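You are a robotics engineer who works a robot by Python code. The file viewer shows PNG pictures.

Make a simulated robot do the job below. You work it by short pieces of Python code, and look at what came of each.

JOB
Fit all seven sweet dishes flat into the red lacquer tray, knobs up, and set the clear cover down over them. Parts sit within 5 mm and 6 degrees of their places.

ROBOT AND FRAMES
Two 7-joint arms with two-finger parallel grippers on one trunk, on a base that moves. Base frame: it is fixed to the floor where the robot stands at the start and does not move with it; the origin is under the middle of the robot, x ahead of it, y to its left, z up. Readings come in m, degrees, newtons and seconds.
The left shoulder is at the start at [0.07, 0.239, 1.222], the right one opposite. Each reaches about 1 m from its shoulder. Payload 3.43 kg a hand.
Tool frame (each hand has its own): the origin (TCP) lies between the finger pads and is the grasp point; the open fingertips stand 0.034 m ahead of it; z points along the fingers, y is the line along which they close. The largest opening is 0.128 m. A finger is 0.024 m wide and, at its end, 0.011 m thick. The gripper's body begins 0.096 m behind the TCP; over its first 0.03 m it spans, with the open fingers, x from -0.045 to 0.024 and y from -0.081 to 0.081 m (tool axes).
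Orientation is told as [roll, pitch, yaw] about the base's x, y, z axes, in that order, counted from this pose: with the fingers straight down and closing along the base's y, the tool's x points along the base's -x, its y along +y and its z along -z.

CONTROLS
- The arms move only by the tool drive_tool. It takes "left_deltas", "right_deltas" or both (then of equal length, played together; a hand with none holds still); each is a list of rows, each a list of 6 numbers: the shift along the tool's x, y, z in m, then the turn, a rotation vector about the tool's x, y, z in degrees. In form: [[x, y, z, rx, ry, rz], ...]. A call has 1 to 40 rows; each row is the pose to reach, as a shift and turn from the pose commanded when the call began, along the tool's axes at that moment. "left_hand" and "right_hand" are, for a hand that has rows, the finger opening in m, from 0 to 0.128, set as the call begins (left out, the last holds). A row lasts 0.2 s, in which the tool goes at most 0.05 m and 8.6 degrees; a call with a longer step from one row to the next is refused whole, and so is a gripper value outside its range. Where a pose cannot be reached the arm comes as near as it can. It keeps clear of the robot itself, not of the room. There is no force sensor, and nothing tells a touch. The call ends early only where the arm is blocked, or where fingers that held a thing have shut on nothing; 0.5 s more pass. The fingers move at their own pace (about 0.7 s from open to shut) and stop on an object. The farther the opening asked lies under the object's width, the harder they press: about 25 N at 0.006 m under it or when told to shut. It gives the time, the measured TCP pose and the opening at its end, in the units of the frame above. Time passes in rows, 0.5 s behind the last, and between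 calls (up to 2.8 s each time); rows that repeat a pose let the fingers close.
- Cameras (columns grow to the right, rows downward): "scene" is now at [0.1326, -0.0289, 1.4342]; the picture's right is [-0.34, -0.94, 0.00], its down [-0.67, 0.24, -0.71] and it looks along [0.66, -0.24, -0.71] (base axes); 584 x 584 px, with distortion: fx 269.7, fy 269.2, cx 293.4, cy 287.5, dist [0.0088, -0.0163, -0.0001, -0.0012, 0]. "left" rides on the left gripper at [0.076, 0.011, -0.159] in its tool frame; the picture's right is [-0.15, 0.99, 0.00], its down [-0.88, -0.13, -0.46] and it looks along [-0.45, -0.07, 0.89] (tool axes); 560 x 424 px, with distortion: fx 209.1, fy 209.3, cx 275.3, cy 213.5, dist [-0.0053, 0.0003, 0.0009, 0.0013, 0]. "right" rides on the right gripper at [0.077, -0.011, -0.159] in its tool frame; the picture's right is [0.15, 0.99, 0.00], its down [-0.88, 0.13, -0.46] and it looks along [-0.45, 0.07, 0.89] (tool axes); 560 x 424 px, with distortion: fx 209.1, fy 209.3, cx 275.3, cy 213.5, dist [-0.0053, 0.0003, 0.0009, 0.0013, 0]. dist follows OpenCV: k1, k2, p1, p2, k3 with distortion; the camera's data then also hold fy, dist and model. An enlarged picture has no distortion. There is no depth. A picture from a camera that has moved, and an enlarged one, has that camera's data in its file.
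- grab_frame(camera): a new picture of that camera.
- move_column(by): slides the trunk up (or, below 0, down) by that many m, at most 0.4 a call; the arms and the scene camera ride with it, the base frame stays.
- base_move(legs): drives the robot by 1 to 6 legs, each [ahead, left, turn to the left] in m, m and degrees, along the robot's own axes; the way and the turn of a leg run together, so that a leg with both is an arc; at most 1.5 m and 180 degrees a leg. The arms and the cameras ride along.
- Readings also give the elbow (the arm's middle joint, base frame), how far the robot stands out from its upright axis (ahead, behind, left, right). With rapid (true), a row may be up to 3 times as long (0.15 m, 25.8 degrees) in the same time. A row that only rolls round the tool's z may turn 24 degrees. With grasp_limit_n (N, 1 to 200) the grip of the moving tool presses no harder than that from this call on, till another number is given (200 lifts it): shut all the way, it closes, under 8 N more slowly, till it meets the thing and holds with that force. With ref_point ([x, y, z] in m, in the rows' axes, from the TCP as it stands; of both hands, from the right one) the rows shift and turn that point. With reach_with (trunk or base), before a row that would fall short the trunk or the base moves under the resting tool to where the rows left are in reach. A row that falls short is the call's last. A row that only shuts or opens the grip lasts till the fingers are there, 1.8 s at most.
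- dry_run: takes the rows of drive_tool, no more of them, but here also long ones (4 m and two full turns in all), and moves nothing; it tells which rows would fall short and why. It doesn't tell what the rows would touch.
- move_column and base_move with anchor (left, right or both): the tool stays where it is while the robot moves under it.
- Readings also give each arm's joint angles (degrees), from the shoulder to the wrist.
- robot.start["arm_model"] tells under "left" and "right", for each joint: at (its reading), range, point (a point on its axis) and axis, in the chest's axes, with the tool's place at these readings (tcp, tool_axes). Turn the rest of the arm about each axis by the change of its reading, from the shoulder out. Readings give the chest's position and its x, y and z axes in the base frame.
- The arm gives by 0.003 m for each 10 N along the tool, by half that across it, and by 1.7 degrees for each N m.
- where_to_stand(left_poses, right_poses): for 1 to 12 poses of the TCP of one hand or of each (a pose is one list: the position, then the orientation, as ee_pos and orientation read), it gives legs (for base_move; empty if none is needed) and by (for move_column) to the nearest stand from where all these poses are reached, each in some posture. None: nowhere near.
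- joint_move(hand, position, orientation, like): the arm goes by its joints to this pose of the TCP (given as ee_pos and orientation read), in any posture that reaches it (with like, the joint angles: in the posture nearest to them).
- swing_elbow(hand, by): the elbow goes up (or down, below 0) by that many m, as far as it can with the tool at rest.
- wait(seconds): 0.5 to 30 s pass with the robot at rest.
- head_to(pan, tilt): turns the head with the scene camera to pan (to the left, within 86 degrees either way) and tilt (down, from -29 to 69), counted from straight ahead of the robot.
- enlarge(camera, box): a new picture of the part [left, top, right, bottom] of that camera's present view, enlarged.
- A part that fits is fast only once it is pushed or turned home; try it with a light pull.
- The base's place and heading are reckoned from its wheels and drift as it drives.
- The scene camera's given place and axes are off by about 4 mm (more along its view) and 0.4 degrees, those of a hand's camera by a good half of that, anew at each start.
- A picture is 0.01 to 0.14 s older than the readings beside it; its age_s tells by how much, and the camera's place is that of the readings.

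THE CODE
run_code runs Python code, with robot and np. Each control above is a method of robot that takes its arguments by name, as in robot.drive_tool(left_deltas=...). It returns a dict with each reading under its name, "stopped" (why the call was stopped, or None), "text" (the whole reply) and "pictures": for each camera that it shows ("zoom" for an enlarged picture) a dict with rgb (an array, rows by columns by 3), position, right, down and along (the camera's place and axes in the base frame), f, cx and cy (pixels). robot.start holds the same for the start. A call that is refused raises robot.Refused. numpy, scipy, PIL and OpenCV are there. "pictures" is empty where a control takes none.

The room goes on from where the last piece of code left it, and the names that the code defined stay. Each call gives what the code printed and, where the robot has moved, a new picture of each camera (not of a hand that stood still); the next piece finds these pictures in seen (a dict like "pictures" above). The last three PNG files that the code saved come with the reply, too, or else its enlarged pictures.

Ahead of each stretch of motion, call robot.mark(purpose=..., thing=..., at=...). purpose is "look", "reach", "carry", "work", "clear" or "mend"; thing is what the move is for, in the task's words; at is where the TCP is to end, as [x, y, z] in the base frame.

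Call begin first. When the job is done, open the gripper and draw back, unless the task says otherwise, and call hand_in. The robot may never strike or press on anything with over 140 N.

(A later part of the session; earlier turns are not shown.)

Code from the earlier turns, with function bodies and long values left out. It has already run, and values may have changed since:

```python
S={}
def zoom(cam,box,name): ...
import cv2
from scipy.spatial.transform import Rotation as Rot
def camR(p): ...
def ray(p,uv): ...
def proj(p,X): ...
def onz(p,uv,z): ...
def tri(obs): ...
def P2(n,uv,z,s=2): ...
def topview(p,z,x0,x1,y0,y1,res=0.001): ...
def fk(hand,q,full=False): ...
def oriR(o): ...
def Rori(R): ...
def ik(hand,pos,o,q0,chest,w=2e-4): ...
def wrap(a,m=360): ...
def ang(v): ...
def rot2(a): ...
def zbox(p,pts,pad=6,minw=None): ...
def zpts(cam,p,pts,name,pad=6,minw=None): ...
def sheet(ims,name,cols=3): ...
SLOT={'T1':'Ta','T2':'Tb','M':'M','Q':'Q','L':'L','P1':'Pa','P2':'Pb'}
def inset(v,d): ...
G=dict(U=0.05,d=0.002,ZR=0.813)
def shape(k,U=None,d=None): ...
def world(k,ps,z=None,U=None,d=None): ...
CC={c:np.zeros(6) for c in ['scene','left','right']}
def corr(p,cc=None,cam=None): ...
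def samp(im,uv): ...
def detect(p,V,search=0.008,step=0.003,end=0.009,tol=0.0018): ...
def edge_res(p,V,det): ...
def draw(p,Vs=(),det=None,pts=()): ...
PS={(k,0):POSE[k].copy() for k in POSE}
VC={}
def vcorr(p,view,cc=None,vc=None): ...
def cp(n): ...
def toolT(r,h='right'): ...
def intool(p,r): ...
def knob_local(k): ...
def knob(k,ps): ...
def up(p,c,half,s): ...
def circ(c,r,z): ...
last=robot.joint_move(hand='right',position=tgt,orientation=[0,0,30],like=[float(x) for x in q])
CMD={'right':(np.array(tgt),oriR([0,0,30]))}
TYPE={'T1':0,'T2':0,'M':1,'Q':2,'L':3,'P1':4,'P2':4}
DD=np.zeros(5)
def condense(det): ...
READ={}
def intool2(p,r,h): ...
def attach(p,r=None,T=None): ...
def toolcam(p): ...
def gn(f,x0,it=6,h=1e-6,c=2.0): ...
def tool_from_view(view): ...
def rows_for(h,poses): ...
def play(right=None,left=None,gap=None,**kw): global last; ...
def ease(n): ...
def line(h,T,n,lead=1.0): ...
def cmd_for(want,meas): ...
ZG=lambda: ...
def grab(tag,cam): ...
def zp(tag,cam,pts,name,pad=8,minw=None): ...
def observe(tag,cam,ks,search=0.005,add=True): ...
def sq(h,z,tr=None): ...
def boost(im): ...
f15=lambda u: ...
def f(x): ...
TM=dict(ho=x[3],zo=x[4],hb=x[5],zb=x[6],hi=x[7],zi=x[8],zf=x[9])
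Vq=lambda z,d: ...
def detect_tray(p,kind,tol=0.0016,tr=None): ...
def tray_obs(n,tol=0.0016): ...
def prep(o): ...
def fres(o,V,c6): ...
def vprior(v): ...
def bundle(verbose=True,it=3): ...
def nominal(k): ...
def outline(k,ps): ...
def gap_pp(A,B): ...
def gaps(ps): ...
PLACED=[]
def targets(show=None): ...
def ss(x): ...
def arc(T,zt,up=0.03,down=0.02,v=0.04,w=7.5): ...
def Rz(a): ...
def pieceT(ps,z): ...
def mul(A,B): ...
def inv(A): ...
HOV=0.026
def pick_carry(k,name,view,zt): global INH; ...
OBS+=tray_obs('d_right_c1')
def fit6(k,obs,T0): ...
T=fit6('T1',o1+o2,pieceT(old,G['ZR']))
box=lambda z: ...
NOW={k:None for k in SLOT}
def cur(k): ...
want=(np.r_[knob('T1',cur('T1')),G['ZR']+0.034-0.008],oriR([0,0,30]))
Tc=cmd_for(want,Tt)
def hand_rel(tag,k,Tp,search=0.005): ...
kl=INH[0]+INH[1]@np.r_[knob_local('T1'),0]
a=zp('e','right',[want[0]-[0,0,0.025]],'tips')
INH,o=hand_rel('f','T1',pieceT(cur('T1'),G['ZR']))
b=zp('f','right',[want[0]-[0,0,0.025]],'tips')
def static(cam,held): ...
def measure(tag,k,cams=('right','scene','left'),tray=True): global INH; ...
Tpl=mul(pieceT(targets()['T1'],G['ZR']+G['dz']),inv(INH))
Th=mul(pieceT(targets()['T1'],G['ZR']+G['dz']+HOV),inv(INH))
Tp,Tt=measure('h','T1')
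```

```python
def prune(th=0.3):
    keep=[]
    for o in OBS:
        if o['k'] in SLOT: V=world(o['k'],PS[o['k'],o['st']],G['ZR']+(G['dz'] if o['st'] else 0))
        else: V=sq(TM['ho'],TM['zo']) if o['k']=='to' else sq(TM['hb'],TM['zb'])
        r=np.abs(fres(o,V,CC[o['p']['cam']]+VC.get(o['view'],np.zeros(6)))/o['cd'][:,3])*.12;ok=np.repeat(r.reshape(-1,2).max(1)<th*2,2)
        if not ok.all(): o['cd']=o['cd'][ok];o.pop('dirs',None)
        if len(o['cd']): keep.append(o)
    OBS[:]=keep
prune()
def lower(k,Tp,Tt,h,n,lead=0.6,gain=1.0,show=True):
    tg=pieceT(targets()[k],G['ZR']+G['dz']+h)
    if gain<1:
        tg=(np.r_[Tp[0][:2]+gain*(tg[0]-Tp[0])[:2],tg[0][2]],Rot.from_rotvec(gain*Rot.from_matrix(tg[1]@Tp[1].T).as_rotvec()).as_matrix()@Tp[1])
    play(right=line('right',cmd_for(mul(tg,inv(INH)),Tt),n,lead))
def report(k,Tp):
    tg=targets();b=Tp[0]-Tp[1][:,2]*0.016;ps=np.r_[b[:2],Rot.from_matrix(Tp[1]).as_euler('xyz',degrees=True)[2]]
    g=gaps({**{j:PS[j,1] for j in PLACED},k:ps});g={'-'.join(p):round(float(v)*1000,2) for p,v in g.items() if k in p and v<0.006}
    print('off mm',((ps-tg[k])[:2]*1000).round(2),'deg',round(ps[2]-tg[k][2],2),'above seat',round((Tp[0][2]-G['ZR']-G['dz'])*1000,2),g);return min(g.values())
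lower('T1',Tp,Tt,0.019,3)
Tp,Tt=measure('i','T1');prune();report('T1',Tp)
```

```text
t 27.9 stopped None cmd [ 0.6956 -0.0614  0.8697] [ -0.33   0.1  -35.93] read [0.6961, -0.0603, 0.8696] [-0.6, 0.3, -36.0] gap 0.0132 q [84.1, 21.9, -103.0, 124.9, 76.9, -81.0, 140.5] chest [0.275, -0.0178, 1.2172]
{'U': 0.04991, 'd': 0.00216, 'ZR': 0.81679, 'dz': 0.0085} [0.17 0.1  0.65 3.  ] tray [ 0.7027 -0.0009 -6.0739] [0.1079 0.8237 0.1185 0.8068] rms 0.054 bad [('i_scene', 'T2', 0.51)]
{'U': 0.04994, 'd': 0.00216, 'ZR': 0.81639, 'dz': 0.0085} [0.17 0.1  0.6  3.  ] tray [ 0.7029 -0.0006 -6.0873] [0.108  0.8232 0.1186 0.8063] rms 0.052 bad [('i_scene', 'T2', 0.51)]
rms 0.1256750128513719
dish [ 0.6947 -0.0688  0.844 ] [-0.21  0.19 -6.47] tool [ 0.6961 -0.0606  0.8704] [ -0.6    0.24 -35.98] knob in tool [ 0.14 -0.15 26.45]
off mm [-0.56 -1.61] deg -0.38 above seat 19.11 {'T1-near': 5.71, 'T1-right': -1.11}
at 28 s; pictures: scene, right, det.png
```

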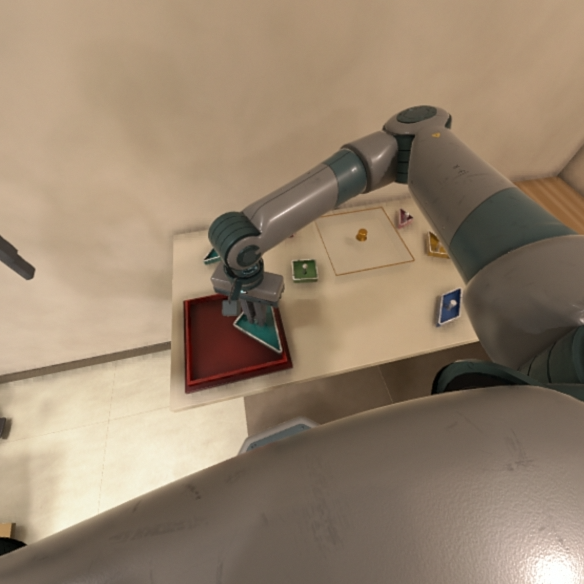

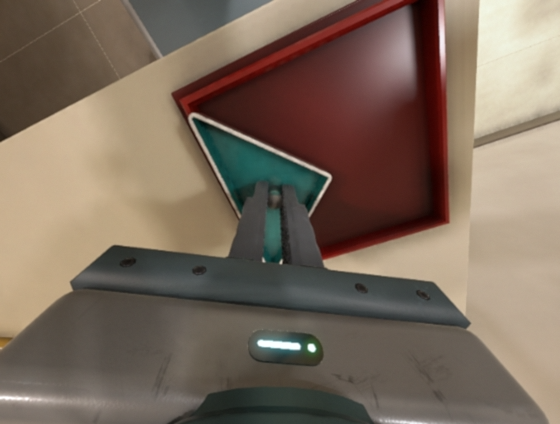

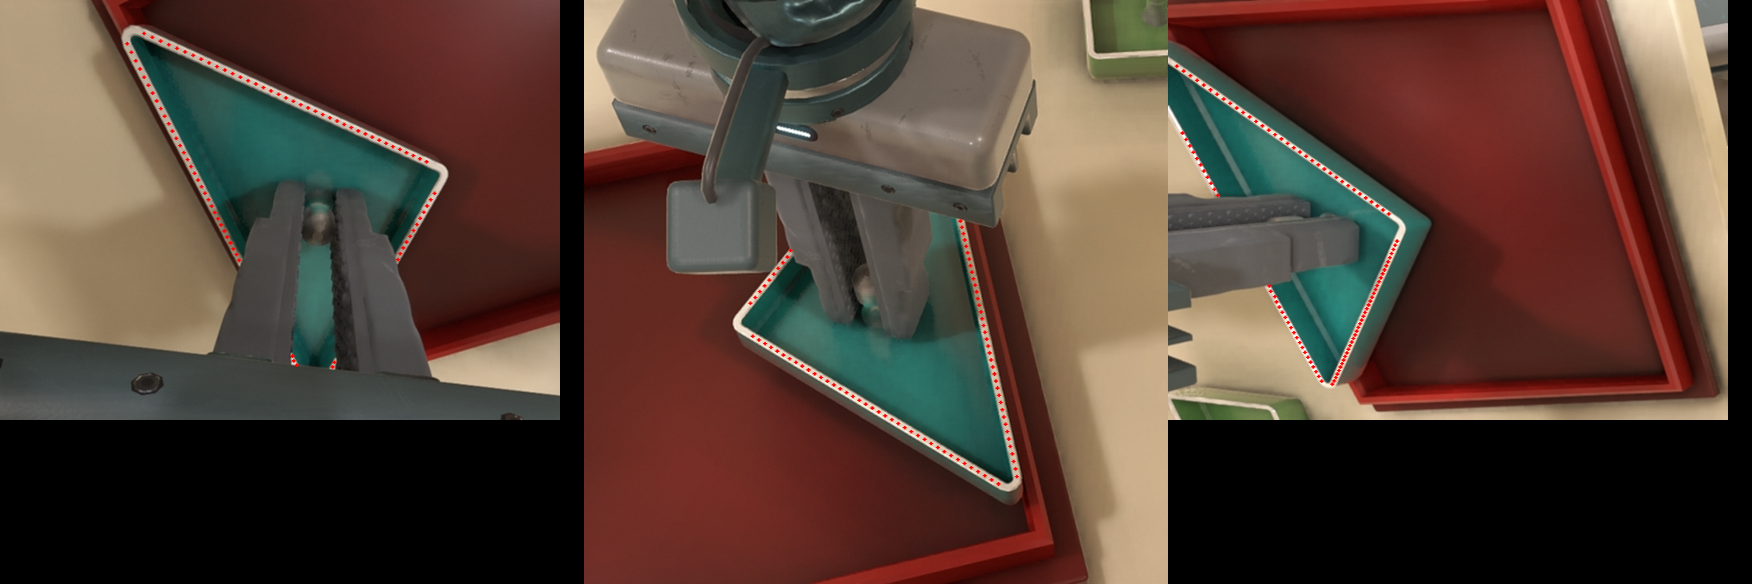

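```python
bundle(True)
def held_obs(tag,k,Tp,cams=('right','scene','left')):
    sh=np.c_[shape(k),np.zeros(len(shape(k)))];V=sh@Tp[1].T+Tp[0];ho=[]
    for cam in cams:
        n=f'{tag}_{cam}_{k}h';det=detect(cp(n),V,0.004);ho.append(dict(view=f'{tag}_{cam}',p=S[n],k=k,det=det,cd=condense(det)))
    return ho
for tag in 'hi':
    T0=mul(toolT(READ[tag][0]),INH);ho=held_obs(tag,'T1',T0);T1=fit6('T1',ho,T0);tt=tool_from_view(tag+'_right')
    print(tag,T1[0],Rot.from_matrix(T1[1]).as_euler('xyz',degrees=True).round(2),tt[0],Rori(tt[1]).round(2),mul(inv(tt),T1)[0]*1000)
    for o in ho: print('  ',o['view'],(fres(o,np.c_[shape('T1'),np.zeros(3)]@T1[1].T+T1[0],CC[o['p']['cam']]+VC[o['view']])*.12).round(2),(VC[o['view']][:3]*1000).round(2),np.degrees(VC[o['view']][3:]).round(2))
ims=[]
for i in range(4):
    n=f'i_right_c{i}';d=[o['det'] for o in OBS if o['p'] is S[n]];im=boost(S[n]['rgb'])
    for r in np.vstack(d+[np.zeros((0,4))]): cv2.circle(im,(int(r[1]*16),int(r[2]*16)),16,(0,255,0),-1,cv2.LINE_AA,4)
    ims.append(im)
sheet(ims,'det',2)
```

```text
{'U': 0.04994, 'd': 0.00216, 'ZR': 0.81638, 'dz': 0.0085} [0.17 0.1  0.6  3.  ] tray [ 0.7029 -0.0006 -6.0876] [0.108  0.8232 0.1186 0.8063] rms 0.048 bad []
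scene [-0.5   1.63  4.42] [-0.04 -0.25 -0.17]
left [-0.17  0.31 -2.47] [0.16 0.07 0.05]
right [0.12 0.17 1.01] [-0.07  0.07  0.05]
('L', 0) [  0.5816  -0.5357 -41.9986]
('M', 0) [ 0.7626 -0.6389 58.4251]
('P1', 0) [ 0.9831 -0.229  36.2878]
('P2', 0) [  0.9061  -0.6074 -31.1909]
('Q', 0) [  0.8158  -0.2278 -60.8839]
('T1', 0) [ 0.6558 -0.3505 61.7668]
('T2', 0) [ 0.9741 -0.0565  2.0683]
rms 0.15824573977060585
h [ 0.6963 -0.0653  0.8513] [-0.02  0.53 -5.92] [ 0.6977 -0.0572  0.8781] [ -0.51   0.59 -35.45] [-3.9054 -7.1653 26.8899]
   h_right [-0.01 -0.03  0.28  0.38 -0.03  0.44] [ 0.42  0.27 -0.67] [-0.02  0.06  0.09]
   h_scene [ 0.16  0.1  -0.06  0.08  0.05  0.  ] [ 0.23 -0.02  0.07] [-0.01 -0.01  0.  ]
   h_left [ 0.08 -0.07 -0.34 -0.   -0.07  0.06] [-0.12  0.18 -0.52] [ 0.01  0.01 -0.  ]
rms 0.1256640229654799
i [ 0.6947 -0.0689  0.844 ] [-0.2   0.2  -6.47] [ 0.6961 -0.0606  0.8704] [ -0.6    0.24 -35.98] [-3.84   -7.1982 26.4951]
   i_right [ 0.03 -0.05  0.21  0.24 -0.11  0.25] [-0.29  0.3  -0.66] [-0.06  0.   -0.02]
   i_scene [ 0.16  0.1  -0.03  0.03  0.08  0.  ] [ 0.17 -0.05  0.07] [-0.01 -0.01  0.  ]
   i_left [ 0.03 -0.11 -0.37  0.04 -0.03  0.06] [-0.04  0.25 -0.41] [ 0.02  0.   -0.01]
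at 28 s; pictures: det.png
```

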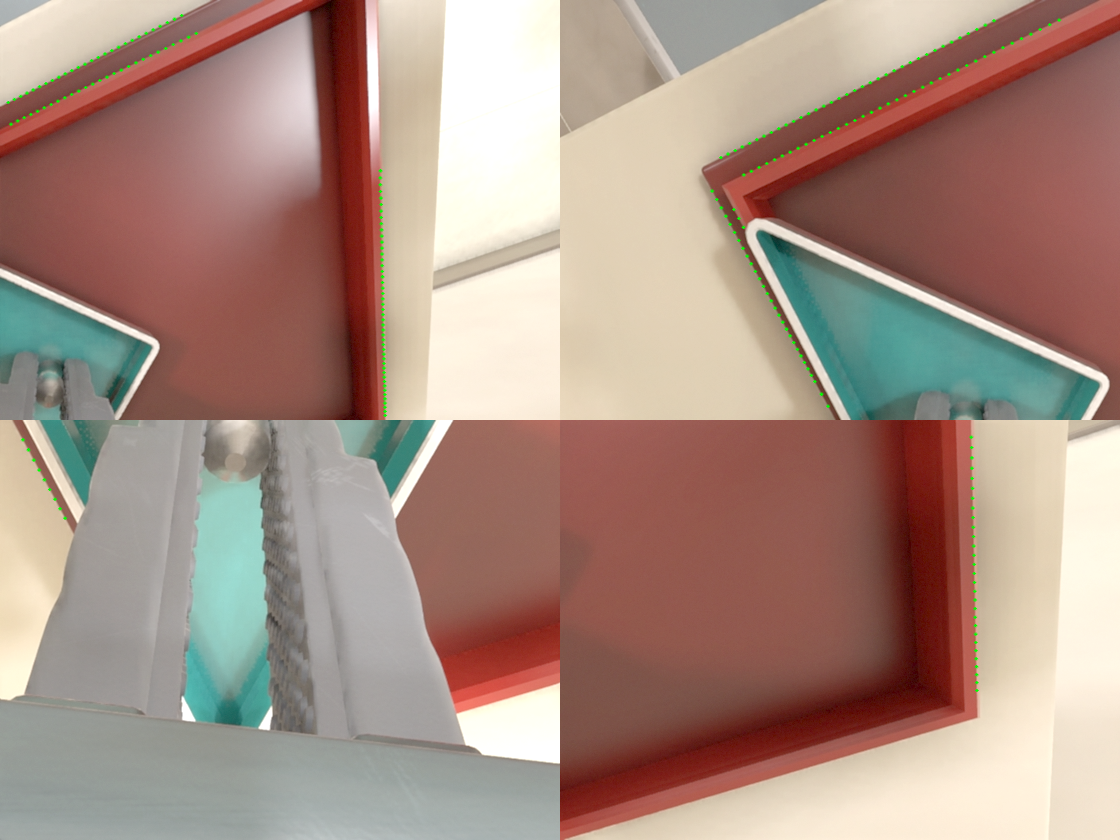

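```python
def joint_held(tag,k,ho,T0):
    """held dish pose together with this moment's camera corrections (static things fixed)"""
    views=sorted({o['view'] for o in ho});so=[o for o in OBS if o['view'] in views];sh=np.c_[shape(k,d=G['d']+DD[TYPE[k]]),np.zeros(len(shape(k)))]
    SV=[world(o['k'],PS[o['k'],o['st']],G['ZR']+(G['dz'] if o['st'] else 0),d=G['d']+DD[TYPE[o['k']]]) if o['k'] in SLOT else (sq(TM['ho'],TM['zo']) if o['k']=='to' else sq(TM['hb'],TM['zb'])) for o in so]
    def T(x): return T0[0]+x[:3],Rot.from_rotvec(x[3:6]).as_matrix()@T0[1]
    def f(x):
        t,R=T(x);vc={v:x[6+6*i:12+6*i] for i,v in enumerate(views)};V=sh@R.T+t
        return np.concatenate([fres(o,V,CC[o['p']['cam']]+vc[o['view']]) for o in ho]+[fres(o,W,CC[o['p']['cam']]+vc[o['view']]) for o,W in zip(so,SV)]+[vc[v]/vprior(v) for v in views]+[x[:6]/[.01,.01,.01,.03,.03,.1]])
    x,sd=gn(f,np.r_[np.zeros(6),np.concatenate([VC[v] for v in views])],4,c=1.5)
    for i,v in enumerate(views): VC[v]=x[6+6*i:12+6*i]
    n=sum(len(o['cd']) for o in ho);print('held rms',round(np.sqrt((f(x)[:n]**2).mean())*.12,3),'sd',(sd[:3]*1000).round(2),np.degrees(sd[3:6]).round(2));return T(x)
def measure(tag,k,cams=('right','scene','left'),tray=True):
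    global INH
    import io,contextlib
    Tp=mul(toolT(last),INH);sh=np.c_[shape(k),np.zeros(len(shape(k)))];V=sh@Tp[1].T+Tp[0];ho=[];ims=[]
    for cam in cams:
        observe(tag,cam,static(cam,k),search=0.003);view=f'{tag}_{cam}';VC.setdefault(view,np.zeros(6));zp(tag,cam,V,k+'h')
    with contextlib.redirect_stdout(io.StringIO()):
        bundle(False,2)
        if tray:
            for cam in cams:
                for i,X in enumerate(sq(0.075,0.82)):
                    zp(tag,cam,[X+[.05,.05,0],X-[.05,.05,0],X+[.05,-.05,0],X-[.05,-.05,0]],f'c{i}',pad=0);OBS.extend(tray_obs(f'{tag}_{cam}_c{i}',0.002))
            bundle(False,2)
        prune()
    bundle(False,1)
    for cam in cams:
        n=f'{tag}_{cam}_{k}h';det=detect(cp(n),V,0.002 if PLACED and tray else 0.005);o=dict(view=f'{tag}_{cam}',p=S[n],k=k,det=det,cd=condense(det));ims.append(draw(S[n],det=det))
        if len(o['cd']): ho.append(o)
    Tp=joint_held(tag,k,ho,Tp);Tt=tool_from_view(tag+'_right');INH=mul(inv(Tt),Tp)
    print('dish',Tp[0],Rot.from_matrix(Tp[1]).as_euler('xyz',degrees=True).round(2),'tool-cmd',((Tt[0]-CMD['right'][0])*1000).round(2),(Rori(Tt[1])-Rori(CMD['right'][1])).round(2),'knob in tool',((INH[0]+INH[1]@np.r_[knob_local(k),0])*1000).round(2))
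    sheet(ims,'det',3);return Tp,Tt
lower('T1',Tp,Tt,0.003,5,lead=0.1)
Tp,Tt=measure('j','T1');report('T1',Tp)
```

```text
t 29.4 stopped None cmd [ 0.6959 -0.0599  0.8536] [ -0.06   0.03 -35.55] read [0.6963, -0.0595, 0.8538] [0.0, -0.3, -35.3] gap 0.0132 q [82.5, 21.5, -104.7, 124.0, 73.9, -79.8, 140.2] chest [0.2759, -0.0178, 1.2207]
{'U': 0.0499, 'd': 0.00216, 'ZR': 0.8168, 'dz': 0.0085} [0.16 0.1  0.56 3.  ] tray [ 0.7027 -0.0009 -6.0731] [0.1079 0.8236 0.1185 0.8067] rms 0.048 bad []
held rms 0.102 sd [0.09 0.09 0.15] [0.16 0.14 0.08]
dish [ 0.6955 -0.067   0.8275] [-0.21 -0.2  -6.  ] tool-cmd [ 0.61  1.   -0.47] [-0.07 -0.33  0.16] knob in tool [ 0.28 -0.07 25.63]
off mm [0.52 0.49] deg 0.07 above seat 2.24 {'T1-right': 1.63}
at 29 s; pictures: scene, right, det.png
```

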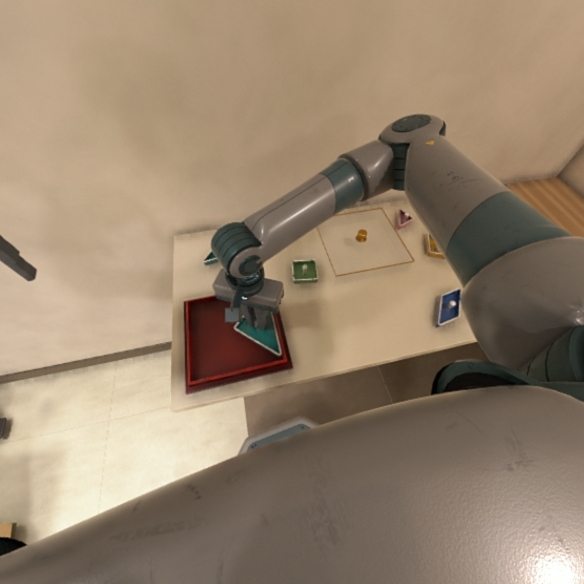

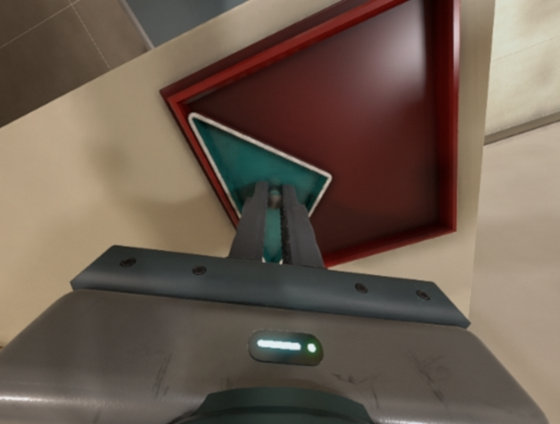

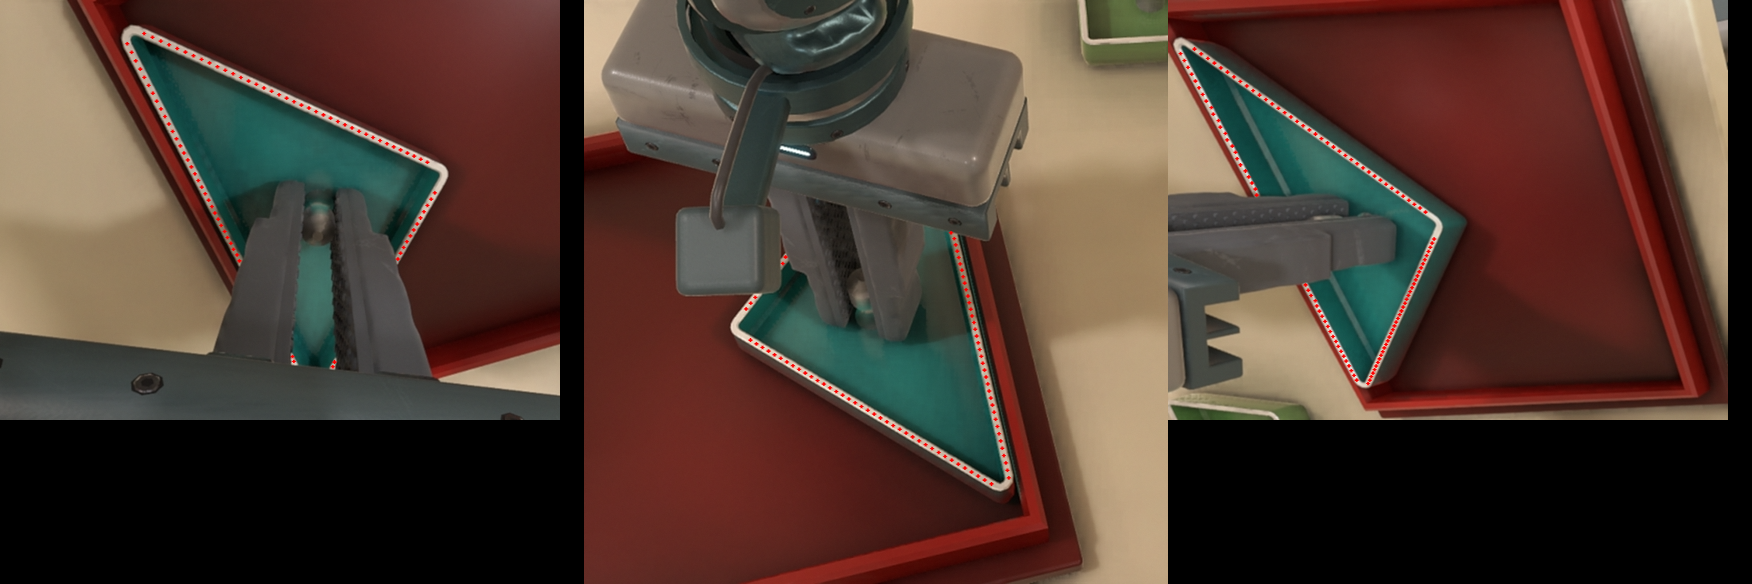

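```python
lower('T1',Tp,Tt,-0.0007,2,lead=0.4)
Tp,Tt=measure('k','T1');report('T1',Tp)
W=np.array([onz(cp(n),u,0.7985) for n,u in [('a_left_T2',(190,378)),('a_left_T2',(559,371)),('a_scene_T2',(0,218)),('a_scene_T2',(583,128)),('a_scene_P2',(25,230)),('a_scene_P2',(380,179))]])
WL=np.polyfit(W[:,1],W[:,0],1);print(W,WL,np.degrees(np.arctan(WL[0])))
for k in('T2','P1','P2'): c=knob(k,PS[k,0]);print(k,c,np.polyval(WL,c[1])-c[0])
```

```text
t 30.0 stopped None cmd [ 0.6955 -0.0606  0.8507] [  0.03   0.31 -35.62] read [0.6957, -0.0604, 0.8517] [-0.1, 0.2, -35.4] gap 0.0132 q [82.4, 21.7, -104.7, 123.9, 74.1, -79.6, 139.9] chest [0.2759, -0.0179, 1.2208]
{'U': 0.04988, 'd': 0.00215, 'ZR': 0.81682, 'dz': 0.0085} [0.16 0.09 0.54 3.  ] tray [ 0.7026 -0.001  -6.0723] [0.1079 0.8236 0.1185 0.8067] rms 0.047 bad []
held rms 0.115 sd [0.09 0.09 0.15] [0.16 0.15 0.08]
dish [ 0.6949 -0.0677  0.8267] [-0.13  0.18 -5.99] tool-cmd [0.57 0.77 1.49] [-0.22 -0.15  0.21] knob in tool [ 0.31  0.03 25.51]
off mm [-0.05 -0.07] deg 0.09 above seat 1.38 {'T1-right': 0.99}
[[ 1.0657 -0.1391  0.7985]
 [ 1.0861  0.0194  0.7985]
 [ 1.0908  0.0725  0.7985]
 [ 1.0514 -0.2374  0.7985]
 [ 1.0202 -0.5174  0.7985]
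 [ 0.9894 -0.7351  0.7985]] [0.1253 1.0827] 7.1391234690514915
T2 [ 0.9816 -0.0564] 0.09405708314378447
P1 [ 0.9793 -0.2315] 0.07437172830637251
P2 [ 0.9038 -0.6106] 0.10242200216254616
at 30 s; pictures: scene, det.png
```

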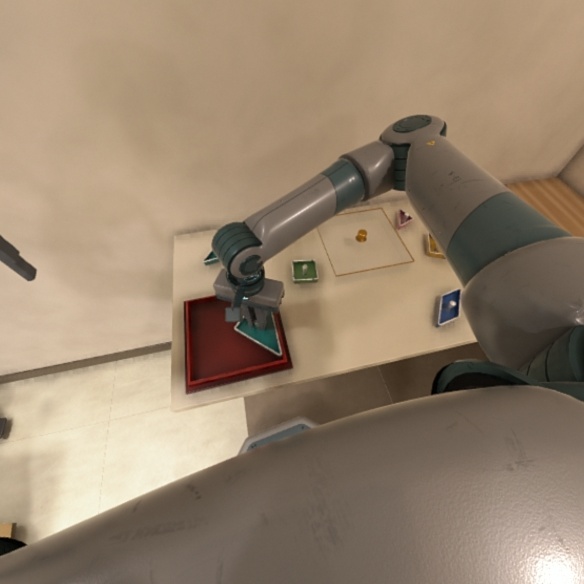

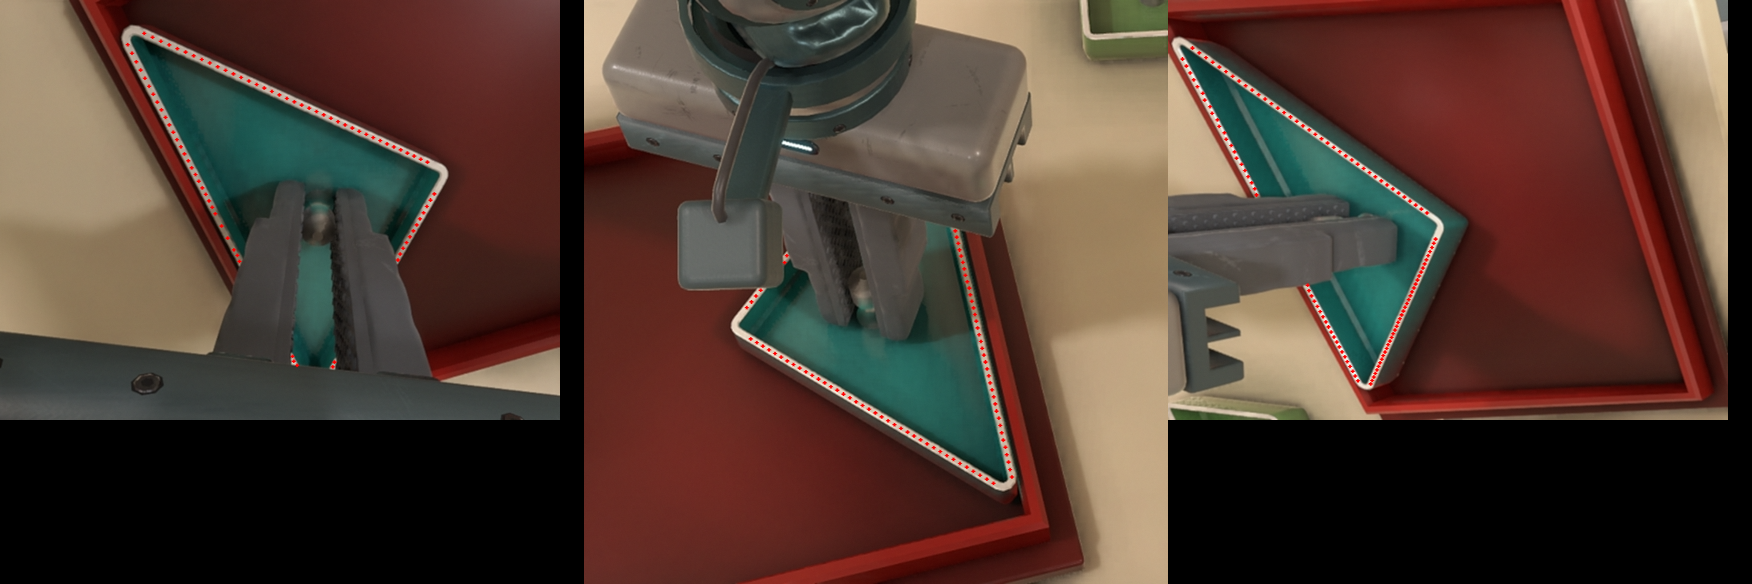

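```python
G['dz']=0.010
NAME={'T1':'large teal sweet dish (near)','T2':'large teal sweet dish (far)','M':'yellow sweet dish','Q':'green sweet dish','L':'blue sweet dish','P1':'small pink sweet dish (left)','P2':'small pink sweet dish (right)'}
fl=lambda v:[float(x) for x in v]
def release(k,Tp,gap=0.030):
    robot.mark(purpose='clear',thing=NAME[k],at=fl(CMD['right'][0]))
    play(right=[CMD['right']],gap=gap)
    PS[k,1]=np.r_[Tp[0][:2],Rot.from_matrix(Tp[1]).as_euler('xyz',degrees=True)[2]];PLACED.append(k)
def reach(k,yaw,depth,zt,gap=None,above=0.0):
    T=(np.r_[knob(k,cur(k)),G['ZR']+0.034-depth+above],oriR([0,0,yaw]))
    robot.mark(purpose='reach',thing=NAME[k],at=fl(T[0]-[0,0,above]))
    play(right=arc((T[0]-[0.0005,0.0005,0],T[1]),zt,up=0.04,down=0.04-above,v=0.045,w=8),gap=gap)
def check_placed(tag):
    for cam in('scene','left'):
        observe(tag,cam,static(cam,None),search=0.003);VC.setdefault(f'{tag}_{cam}',np.zeros(6))
    bundle(False,2);prune();bundle(False,1)
    print({k:((PS[k,1]-nominal(k))*[1000,1000,1]).round(2).tolist() for k in PLACED})
q,e,el=ik('right',np.r_[knob('T2',cur('T2')),0.843],[0,0,-3],last['right_joint angles'],np.array(last['chest position']));print(q,e)
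release('T1',Tp)
reach('T2',-3,0.008,0.915)
INH,o=hand_rel('l','T2',pieceT(cur('T2'),G['ZR']));check_placed('l')
```

```text
[ 80.8733  10.6263 -97.4458  63.7944  86.0473 -77.9929  57.1448] 2.174210007033321e-05
t 30.5 stopped None cmd [ 0.6955 -0.0606  0.8507] [  0.03   0.31 -35.62] read [0.6958, -0.0598, 0.8507] [-0.2, 0.2, -35.4] gap 0.0303 q [82.2, 21.6, -104.8, 123.8, 74.0, -79.6, 139.9] chest [0.2759, -0.0178, 1.2207]
t 34.0 stopped None cmd [ 0.9811 -0.0569  0.8428] [ 0.  0. -3.] read [0.9817, -0.0548, 0.8424] [0.0, 0.0, -2.9] gap 0.0303 q [82.8, 10.4, -100.3, 64.6, 88.4, -76.5, 57.9] chest [0.2749, -0.0163, 1.2202]
rms 0.021 knob in tool [ 0.17 -0.92 25.78] rot [-0.   -0.08  2.16]
{'U': 0.04988, 'd': 0.00216, 'ZR': 0.81683, 'dz': 0.00992} [0.16 0.09 0.54 0.21] tray [ 0.7026 -0.001  -6.0773] [0.1079 0.8236 0.1185 0.8067] rms 0.049 bad []
{'U': 0.04988, 'd': 0.00216, 'ZR': 0.81683, 'dz': 0.00992} [0.16 0.09 0.54 0.21] tray [ 0.7026 -0.001  -6.0773] [0.1079 0.8236 0.1185 0.8067] rms 0.049 bad []
{'T1': [-0.61, -0.3, 0.2]}
at 34 s; pictures: scene, right, 259_zoom.png, 260_zoom.png, 261_zoom.png
```

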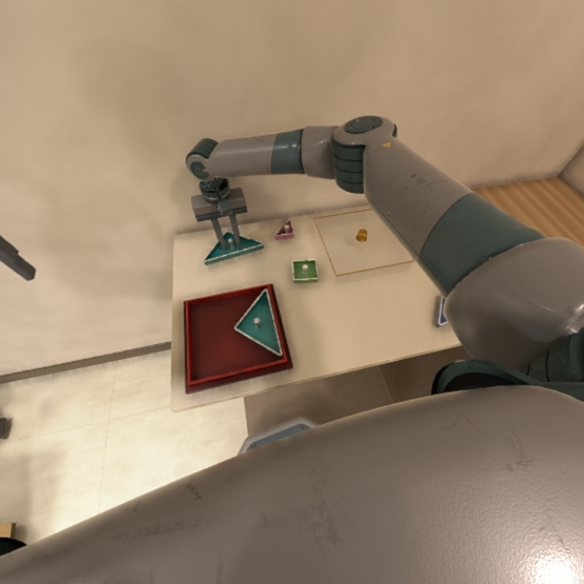

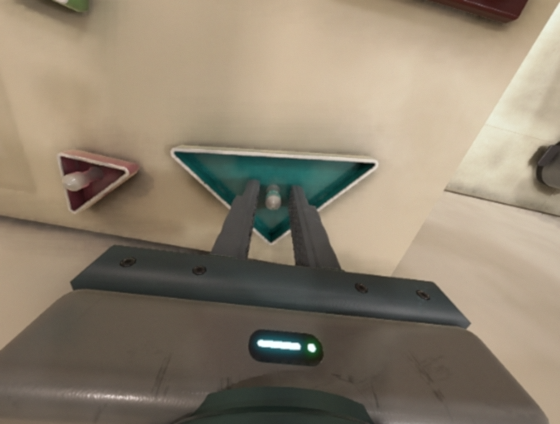

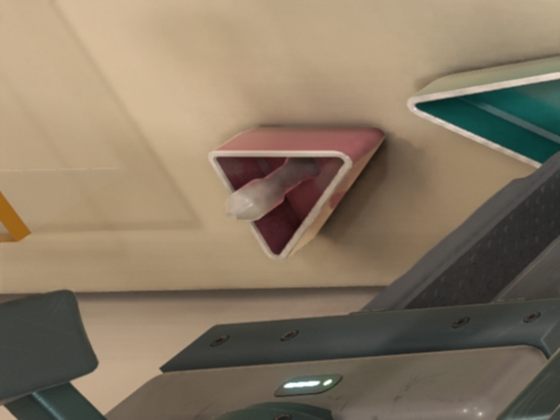

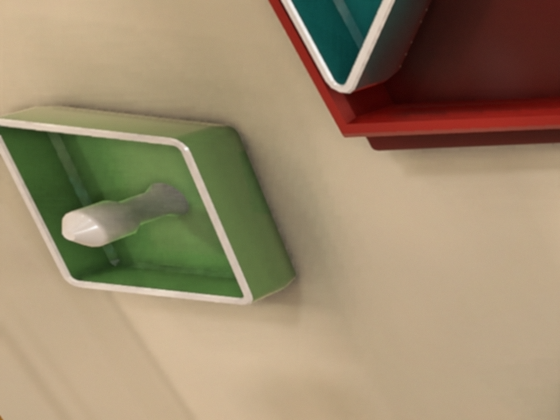

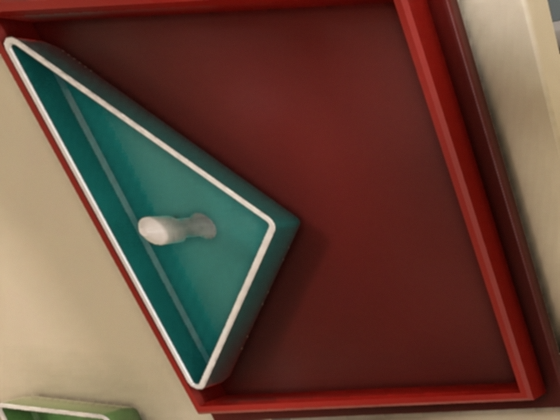

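```python
observe('l','right',['T2','P1']);bundle(False,2)
def grip(k,**kw):
    global INH
    play(right=[CMD['right']]*3,gap=0.0,**kw);assert 0.009<last['right_finger_gap']<0.016
    kl=INH[0]+INH[1]@np.r_[knob_local(k),0.008];INH=(INH[0]-[0,kl[1],0],INH[1])
def carry(k,clear,up=0.03,down=0.02,v=0.035):
    """clear: height of the dish's underside on the way"""
    T=mul(pieceT(targets()[k],G['ZR']+G['dz']),inv(INH));robot.mark(purpose='carry',thing=NAME[k],at=fl(T[0]))
    play(right=arc((T[0]+[-0.0005,-0.0008,HOV],T[1]),T[0][2]+clear-0.807,up=up,down=down,v=v,w=6))
grip('T2');carry('T2',0.862)
Tp,Tt=measure('m','T2');report('T2',Tp);targets('T2');
```

```text
{'U': 0.04989, 'd': 0.00216, 'ZR': 0.81685, 'dz': 0.00991} [0.16 0.09 0.52 0.21] tray [ 0.7026 -0.001  -6.0702] [0.1078 0.8237 0.1185 0.8067] rms 0.049 bad []
t 34.9 stopped None cmd [ 0.9811 -0.0569  0.8428] [ 0.  0. -3.] read [0.9816, -0.0546, 0.8422] [0.0, 0.0, -2.9] gap 0.0131 q [82.8, 10.4, -100.3, 64.6, 88.4, -76.5, 57.9] chest [0.2749, -0.0164, 1.2202]
t 39.7 stopped None cmd [0.6436 0.0044 0.8785] [ -0.01   0.08 -11.13] read [0.6439, 0.0064, 0.8773] [-0.3, 0.3, -11.0] gap 0.0131 q [84.3, 10.3, -103.6, 126.0, 77.0, -81.6, 128.2] chest [0.2746, -0.0167, 1.2216]
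{'U': 0.04989, 'd': 0.00216, 'ZR': 0.81669, 'dz': 0.00983} [0.15 0.09 0.51 0.12] tray [ 0.7026 -0.0009 -6.0722] [0.1079 0.8235 0.1186 0.8065] rms 0.05 bad [('m_left', 'T1', 0.21)]
held rms 0.099 sd [0.07 0.11 0.15] [0.14 0.23 0.06]
dish [0.6351 0.0063 0.8533] [-0.35 -0.17 -5.88] tool-cmd [-0.09  1.27  0.02] [-0.39  0.23  0.09] knob in tool [ 0.22 -0.15 25.24]
off mm [-0.79 -0.06] deg 0.19 above seat 26.77 {'T1-T2': 2.1, 'T2-near': 0.14}
{'T1-T2': 1.51, 'T2-near': 1.22, 'T2-Q': 2.18, 'T2-L': 1.66, 'T2-P2': 1.83}
at 40 s; pictures: scene, right, det.png
```

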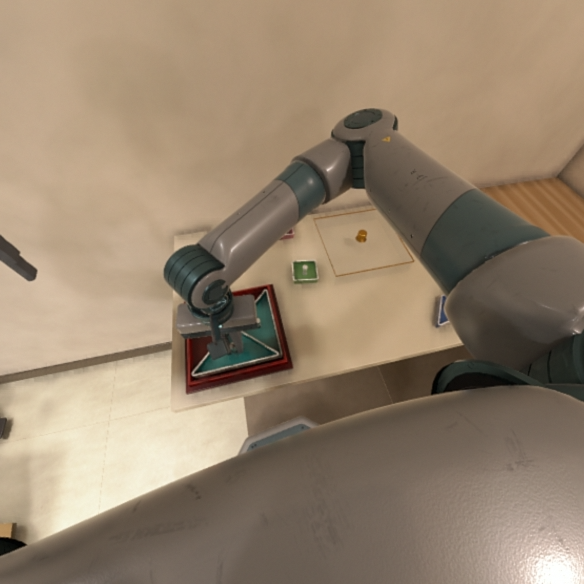

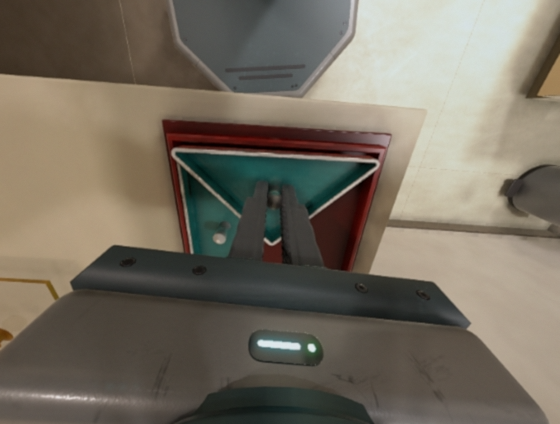

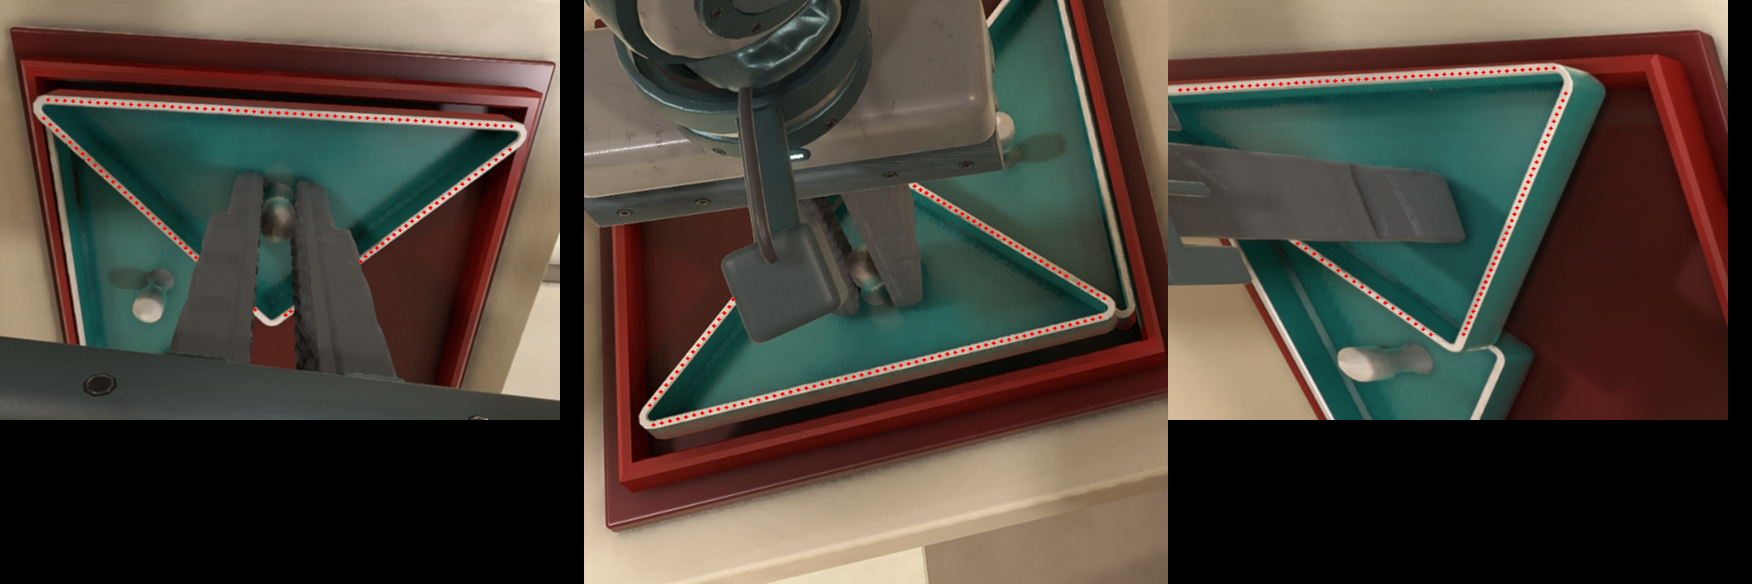

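```python
def tilt(Tp): return np.degrees(np.arccos(min(1,Tp[1][2,2])))
def insert(tag,k):
    global Tp,Tt
    lower(k,Tp,Tt,0.004,6,lead=0.15)
    Tp,Tt=measure(tag+'1',k);report(k,Tp)
    assert Tp[0][2]-G['ZR']-G['dz']<0.0065 and tilt(Tp)<1.5,'caught'
    lower(k,Tp,Tt,-0.0007,2,lead=0.4,gain=0.85)
    Tp,Tt=measure(tag+'2',k);return report(k,Tp)
insert('n','T2')
```

```text
t 41.4 stopped None cmd [0.6445 0.0042 0.8557] [  0.33   0.28 -11.31] read [0.6454, 0.0058, 0.8568] [0.0, 0.3, -11.1] gap 0.0131 q [82.2, 10.6, -105.3, 124.9, 73.8, -80.7, 127.6] chest [0.2746, -0.0167, 1.2216]
{'U': 0.04988, 'd': 0.00216, 'ZR': 0.81678, 'dz': 0.00979} [0.15 0.09 0.5  0.1 ] tray [ 0.7026 -0.0009 -6.0779] [0.1079 0.8235 0.1185 0.8066] rms 0.05 bad []
held rms 0.057 sd [0.07 0.12 0.18] [0.15 0.25 0.06]
dish [0.6368 0.0065 0.8306] [ 0.19 -0.06 -5.85] tool-cmd [0.65 1.38 0.39] [-0.38  0.09  0.24] knob in tool [ 0.18  0.02 25.5 ]
off mm [0.84 0.36] deg 0.22 above seat 4.05 {'T1-T2': 1.47, 'T2-near': 1.68}
t 42.1 stopped None cmd [0.6438 0.004  0.851 ] [  0.16   0.32 -11.5 ] read [0.6448, 0.0054, 0.8534] [0.0, 0.3, -11.5] gap 0.0131 q [81.7, 10.5, -105.6, 124.8, 73.3, -80.7, 128.1] chest [0.2746, -0.0167, 1.2217]
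{'U': 0.04987, 'd': 0.00216, 'ZR': 0.81691, 'dz': 0.00979} [0.15 0.09 0.49 0.09] tray [ 0.7027 -0.0009 -6.083 ] [0.1078 0.8236 0.1185 0.8067] rms 0.05 bad []
held rms 0.085 sd [0.07 0.12 0.15] [0.14 0.23 0.06]
dish [0.6359 0.0062 0.8272] [-0.24 -0.07 -6.36] tool-cmd [0.5  1.25 1.53] [-0.23  0.06 -0.01] knob in tool [ 0.2  -0.01 25.3 ]
off mm [-0.07 -0.06] deg -0.27 above seat 0.52 {'T1-T2': 1.35, 'T2-near': 0.75}
at 42 s; pictures: scene, right, det.png
```

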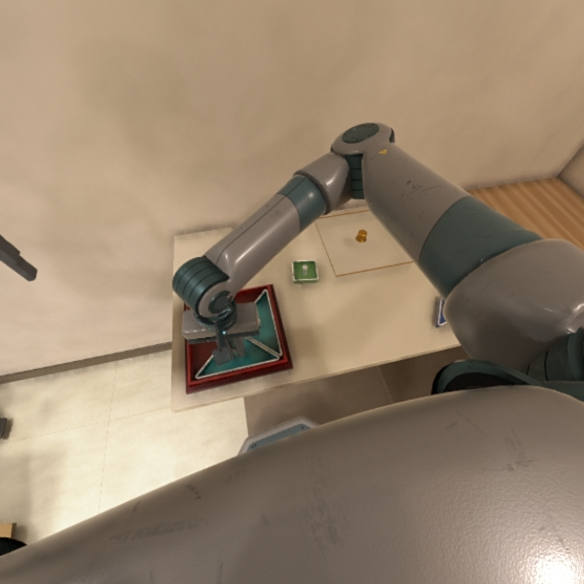

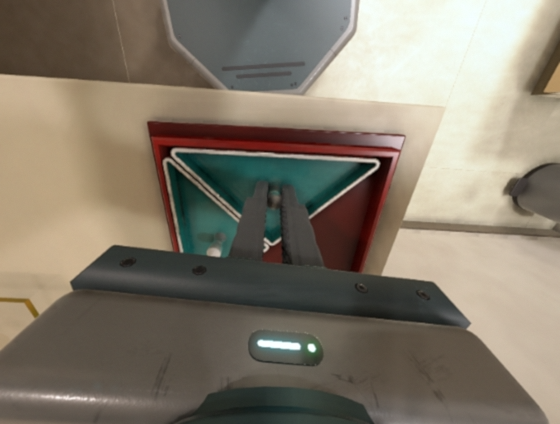

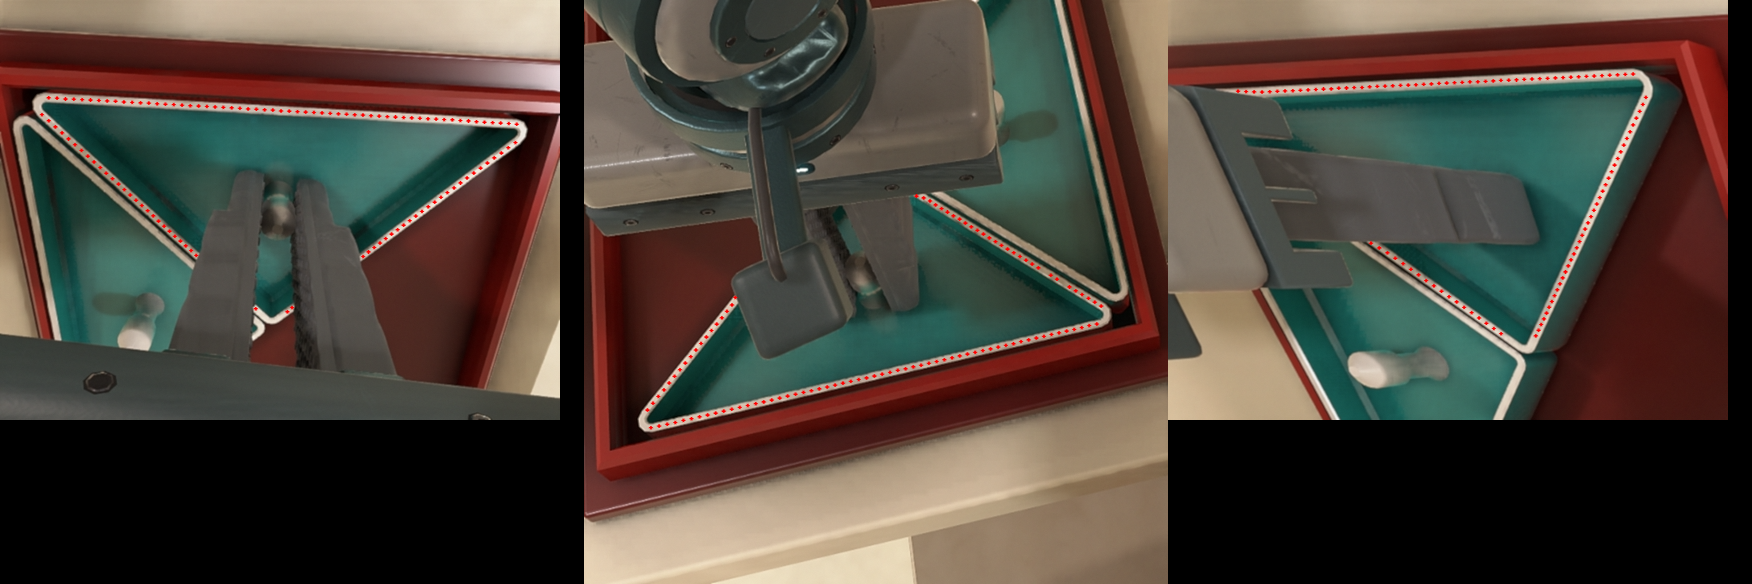

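```python
def lean_grasp(k,ps,th=35,x0=-0.0015,h=0.0073,z=None):
    kl=knob_local(k);f=rot2(ps[2])@(-kl/np.linalg.norm(kl));R=oriR([0,-th,ang(f)])
    C=np.r_[knob(k,ps)+f*(x0+h*np.tan(np.radians(th))),(z or G['ZR'])+0.0008-h]
    return C-R@[0.012,0,0.034],R
BODY=np.array([[x,y,z] for x in(-.045,.03) for y in(-.09,.09) for z in(-.096,-.16)]+[[.1,-.011,-.16],[.1,-.011,-.19]])
def wallgap(T): P=BODY@T[1].T+T[0];return (np.polyval(WL,P[:,1])-P[:,0]).min(),P[:,2].min()
chest=np.array(last['chest position'])
for k in('P1','P2'):
    for T in(lean_grasp(k,cur(k)),lean_grasp(k,nominal(k),z=G['ZR']+G['dz'])):
        q,e,el=ik('right',T[0],Rori(T[1]),[85,25,-102,100,80,-70,60],chest);print(k,T[0],Rori(T[1]).round(1),np.round(wallgap(T),3),q.round(0),round(e,4),el.round(2))
Tg=lean_grasp('P1',cur('P1'));path=arc((Tg[0]+[0,0,0.028],Tg[1]),0.915,up=0.04,down=0.01,v=0.045,w=8)
print(len(path),min(wallgap(T)[0] for T in path));print(robot.dry_run(right_deltas=rows_for('right',path))['text'])
```

```text
P1 [ 0.9744 -0.235   0.8451] [  0.  -35.   36.2] [0.03  0.907] [  80.   47. -105.   97.   64.  -37.   27.] 0.0 [ 0.65 -0.55  1.16]
P1 [ 0.7702 -0.0584  0.8549] [  0.  -35.   -6.1] [0.322 0.916] [  71.   19. -103.  128.   33. -102.  115.] 0.0 [ 0.73 -0.37  1.08]
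P2 [ 0.9005 -0.6155  0.8451] [  0.  -35.   58.8] [0.03  0.907] [ 57.  66. -68.  56. 120. -67. -82.] 0.0 [ 0.52 -0.63  1.12]
P2 [0.7051 0.0222 0.8549] [  0.  -35.   83.9] [0.287 0.916] [  79.   29. -109.  125.   54.  -43.   24.] 0.0 [ 0.72 -0.44  1.14]
18 0.029916647389920392
every row is in reach
at 42 s; pictures: scene
```

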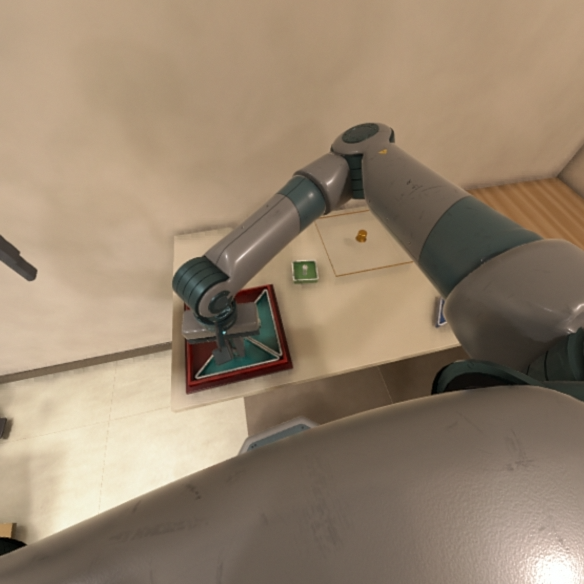

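```python
release('T2',Tp,gap=0.0185)
robot.mark(purpose='reach',thing=NAME['P1'],at=fl(Tg[0]))
play(right=arc((Tg[0]+[-0.0005,-0.001,0.028],Tg[1]),0.915,up=0.04,down=0.01,v=0.045,w=8))
def pre(tag,k):
    global Tt
    ims=[]
    for cam in('right','scene','left'):
        l=[(k,0)] if cam=='right' else static(cam,None)
        i,_=observe(tag,cam,l,search=0.003);VC.setdefault(f'{tag}_{cam}',np.zeros(6))
        if (k,0) in l: ims.append(i[l.index((k,0))])
    bundle(False,2);prune();bundle(False,1);Tt=tool_from_view(tag+'_right')
    print({j:((PS[j,1]-nominal(j))*[1000,1000,1]).round(2).tolist() for j in PLACED})
    print('tool-cmd',((Tt[0]-CMD['right'][0])*1000).round(2),(Rori(Tt[1])-Rori(CMD['right'][1])).round(2))
    sheet(ims,'det',3)
pre('o','P1');Tg=lean_grasp('P1',cur('P1'));print((Tt[0]-Tg[0])*1000)
```

```text
t 42.6 stopped None cmd [0.6438 0.004  0.851 ] [  0.16   0.32 -11.5 ] read [0.6452, 0.0052, 0.8501] [-0.1, 0.3, -11.5] gap 0.0183 q [81.6, 10.5, -105.7, 124.6, 73.2, -80.7, 128.1] chest [0.2746, -0.0166, 1.2216]
t 47.1 stopped None cmd [ 0.9739 -0.236   0.8731] [ -0.   -35.    36.25] read [0.9749, -0.2367, 0.8739] [-0.1, -35.0, 36.5] gap 0.0183 q [87.6, 46.9, -110.5, 100.1, 66.3, -36.1, 29.3] chest [0.2754, -0.0181, 1.2215]
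{'U': 0.04991, 'd': 0.00216, 'ZR': 0.81724, 'dz': 0.00985} [0.15 0.09 0.47 0.09] tray [ 0.7026 -0.0008 -6.0562] [0.1079 0.824  0.1186 0.807 ] rms 0.051 bad [('m_left', 'T1', 0.21)]
{'U': 0.04991, 'd': 0.00216, 'ZR': 0.81724, 'dz': 0.00985} [0.15 0.09 0.47 0.09] tray [ 0.7026 -0.0008 -6.0562] [0.1079 0.824  0.1186 0.807 ] rms 0.051 bad [('m_left', 'T1', 0.21)]
{'T1': [-0.53, -0.35, 0.24], 'T2': [-0.36, -0.05, -0.25]}
tool-cmd [-0.22 -1.49 -0.68] [-0.06  0.17  0.21]
[-0.9162 -2.6364 26.9841]
at 47 s; pictures: scene, right, det.png
```

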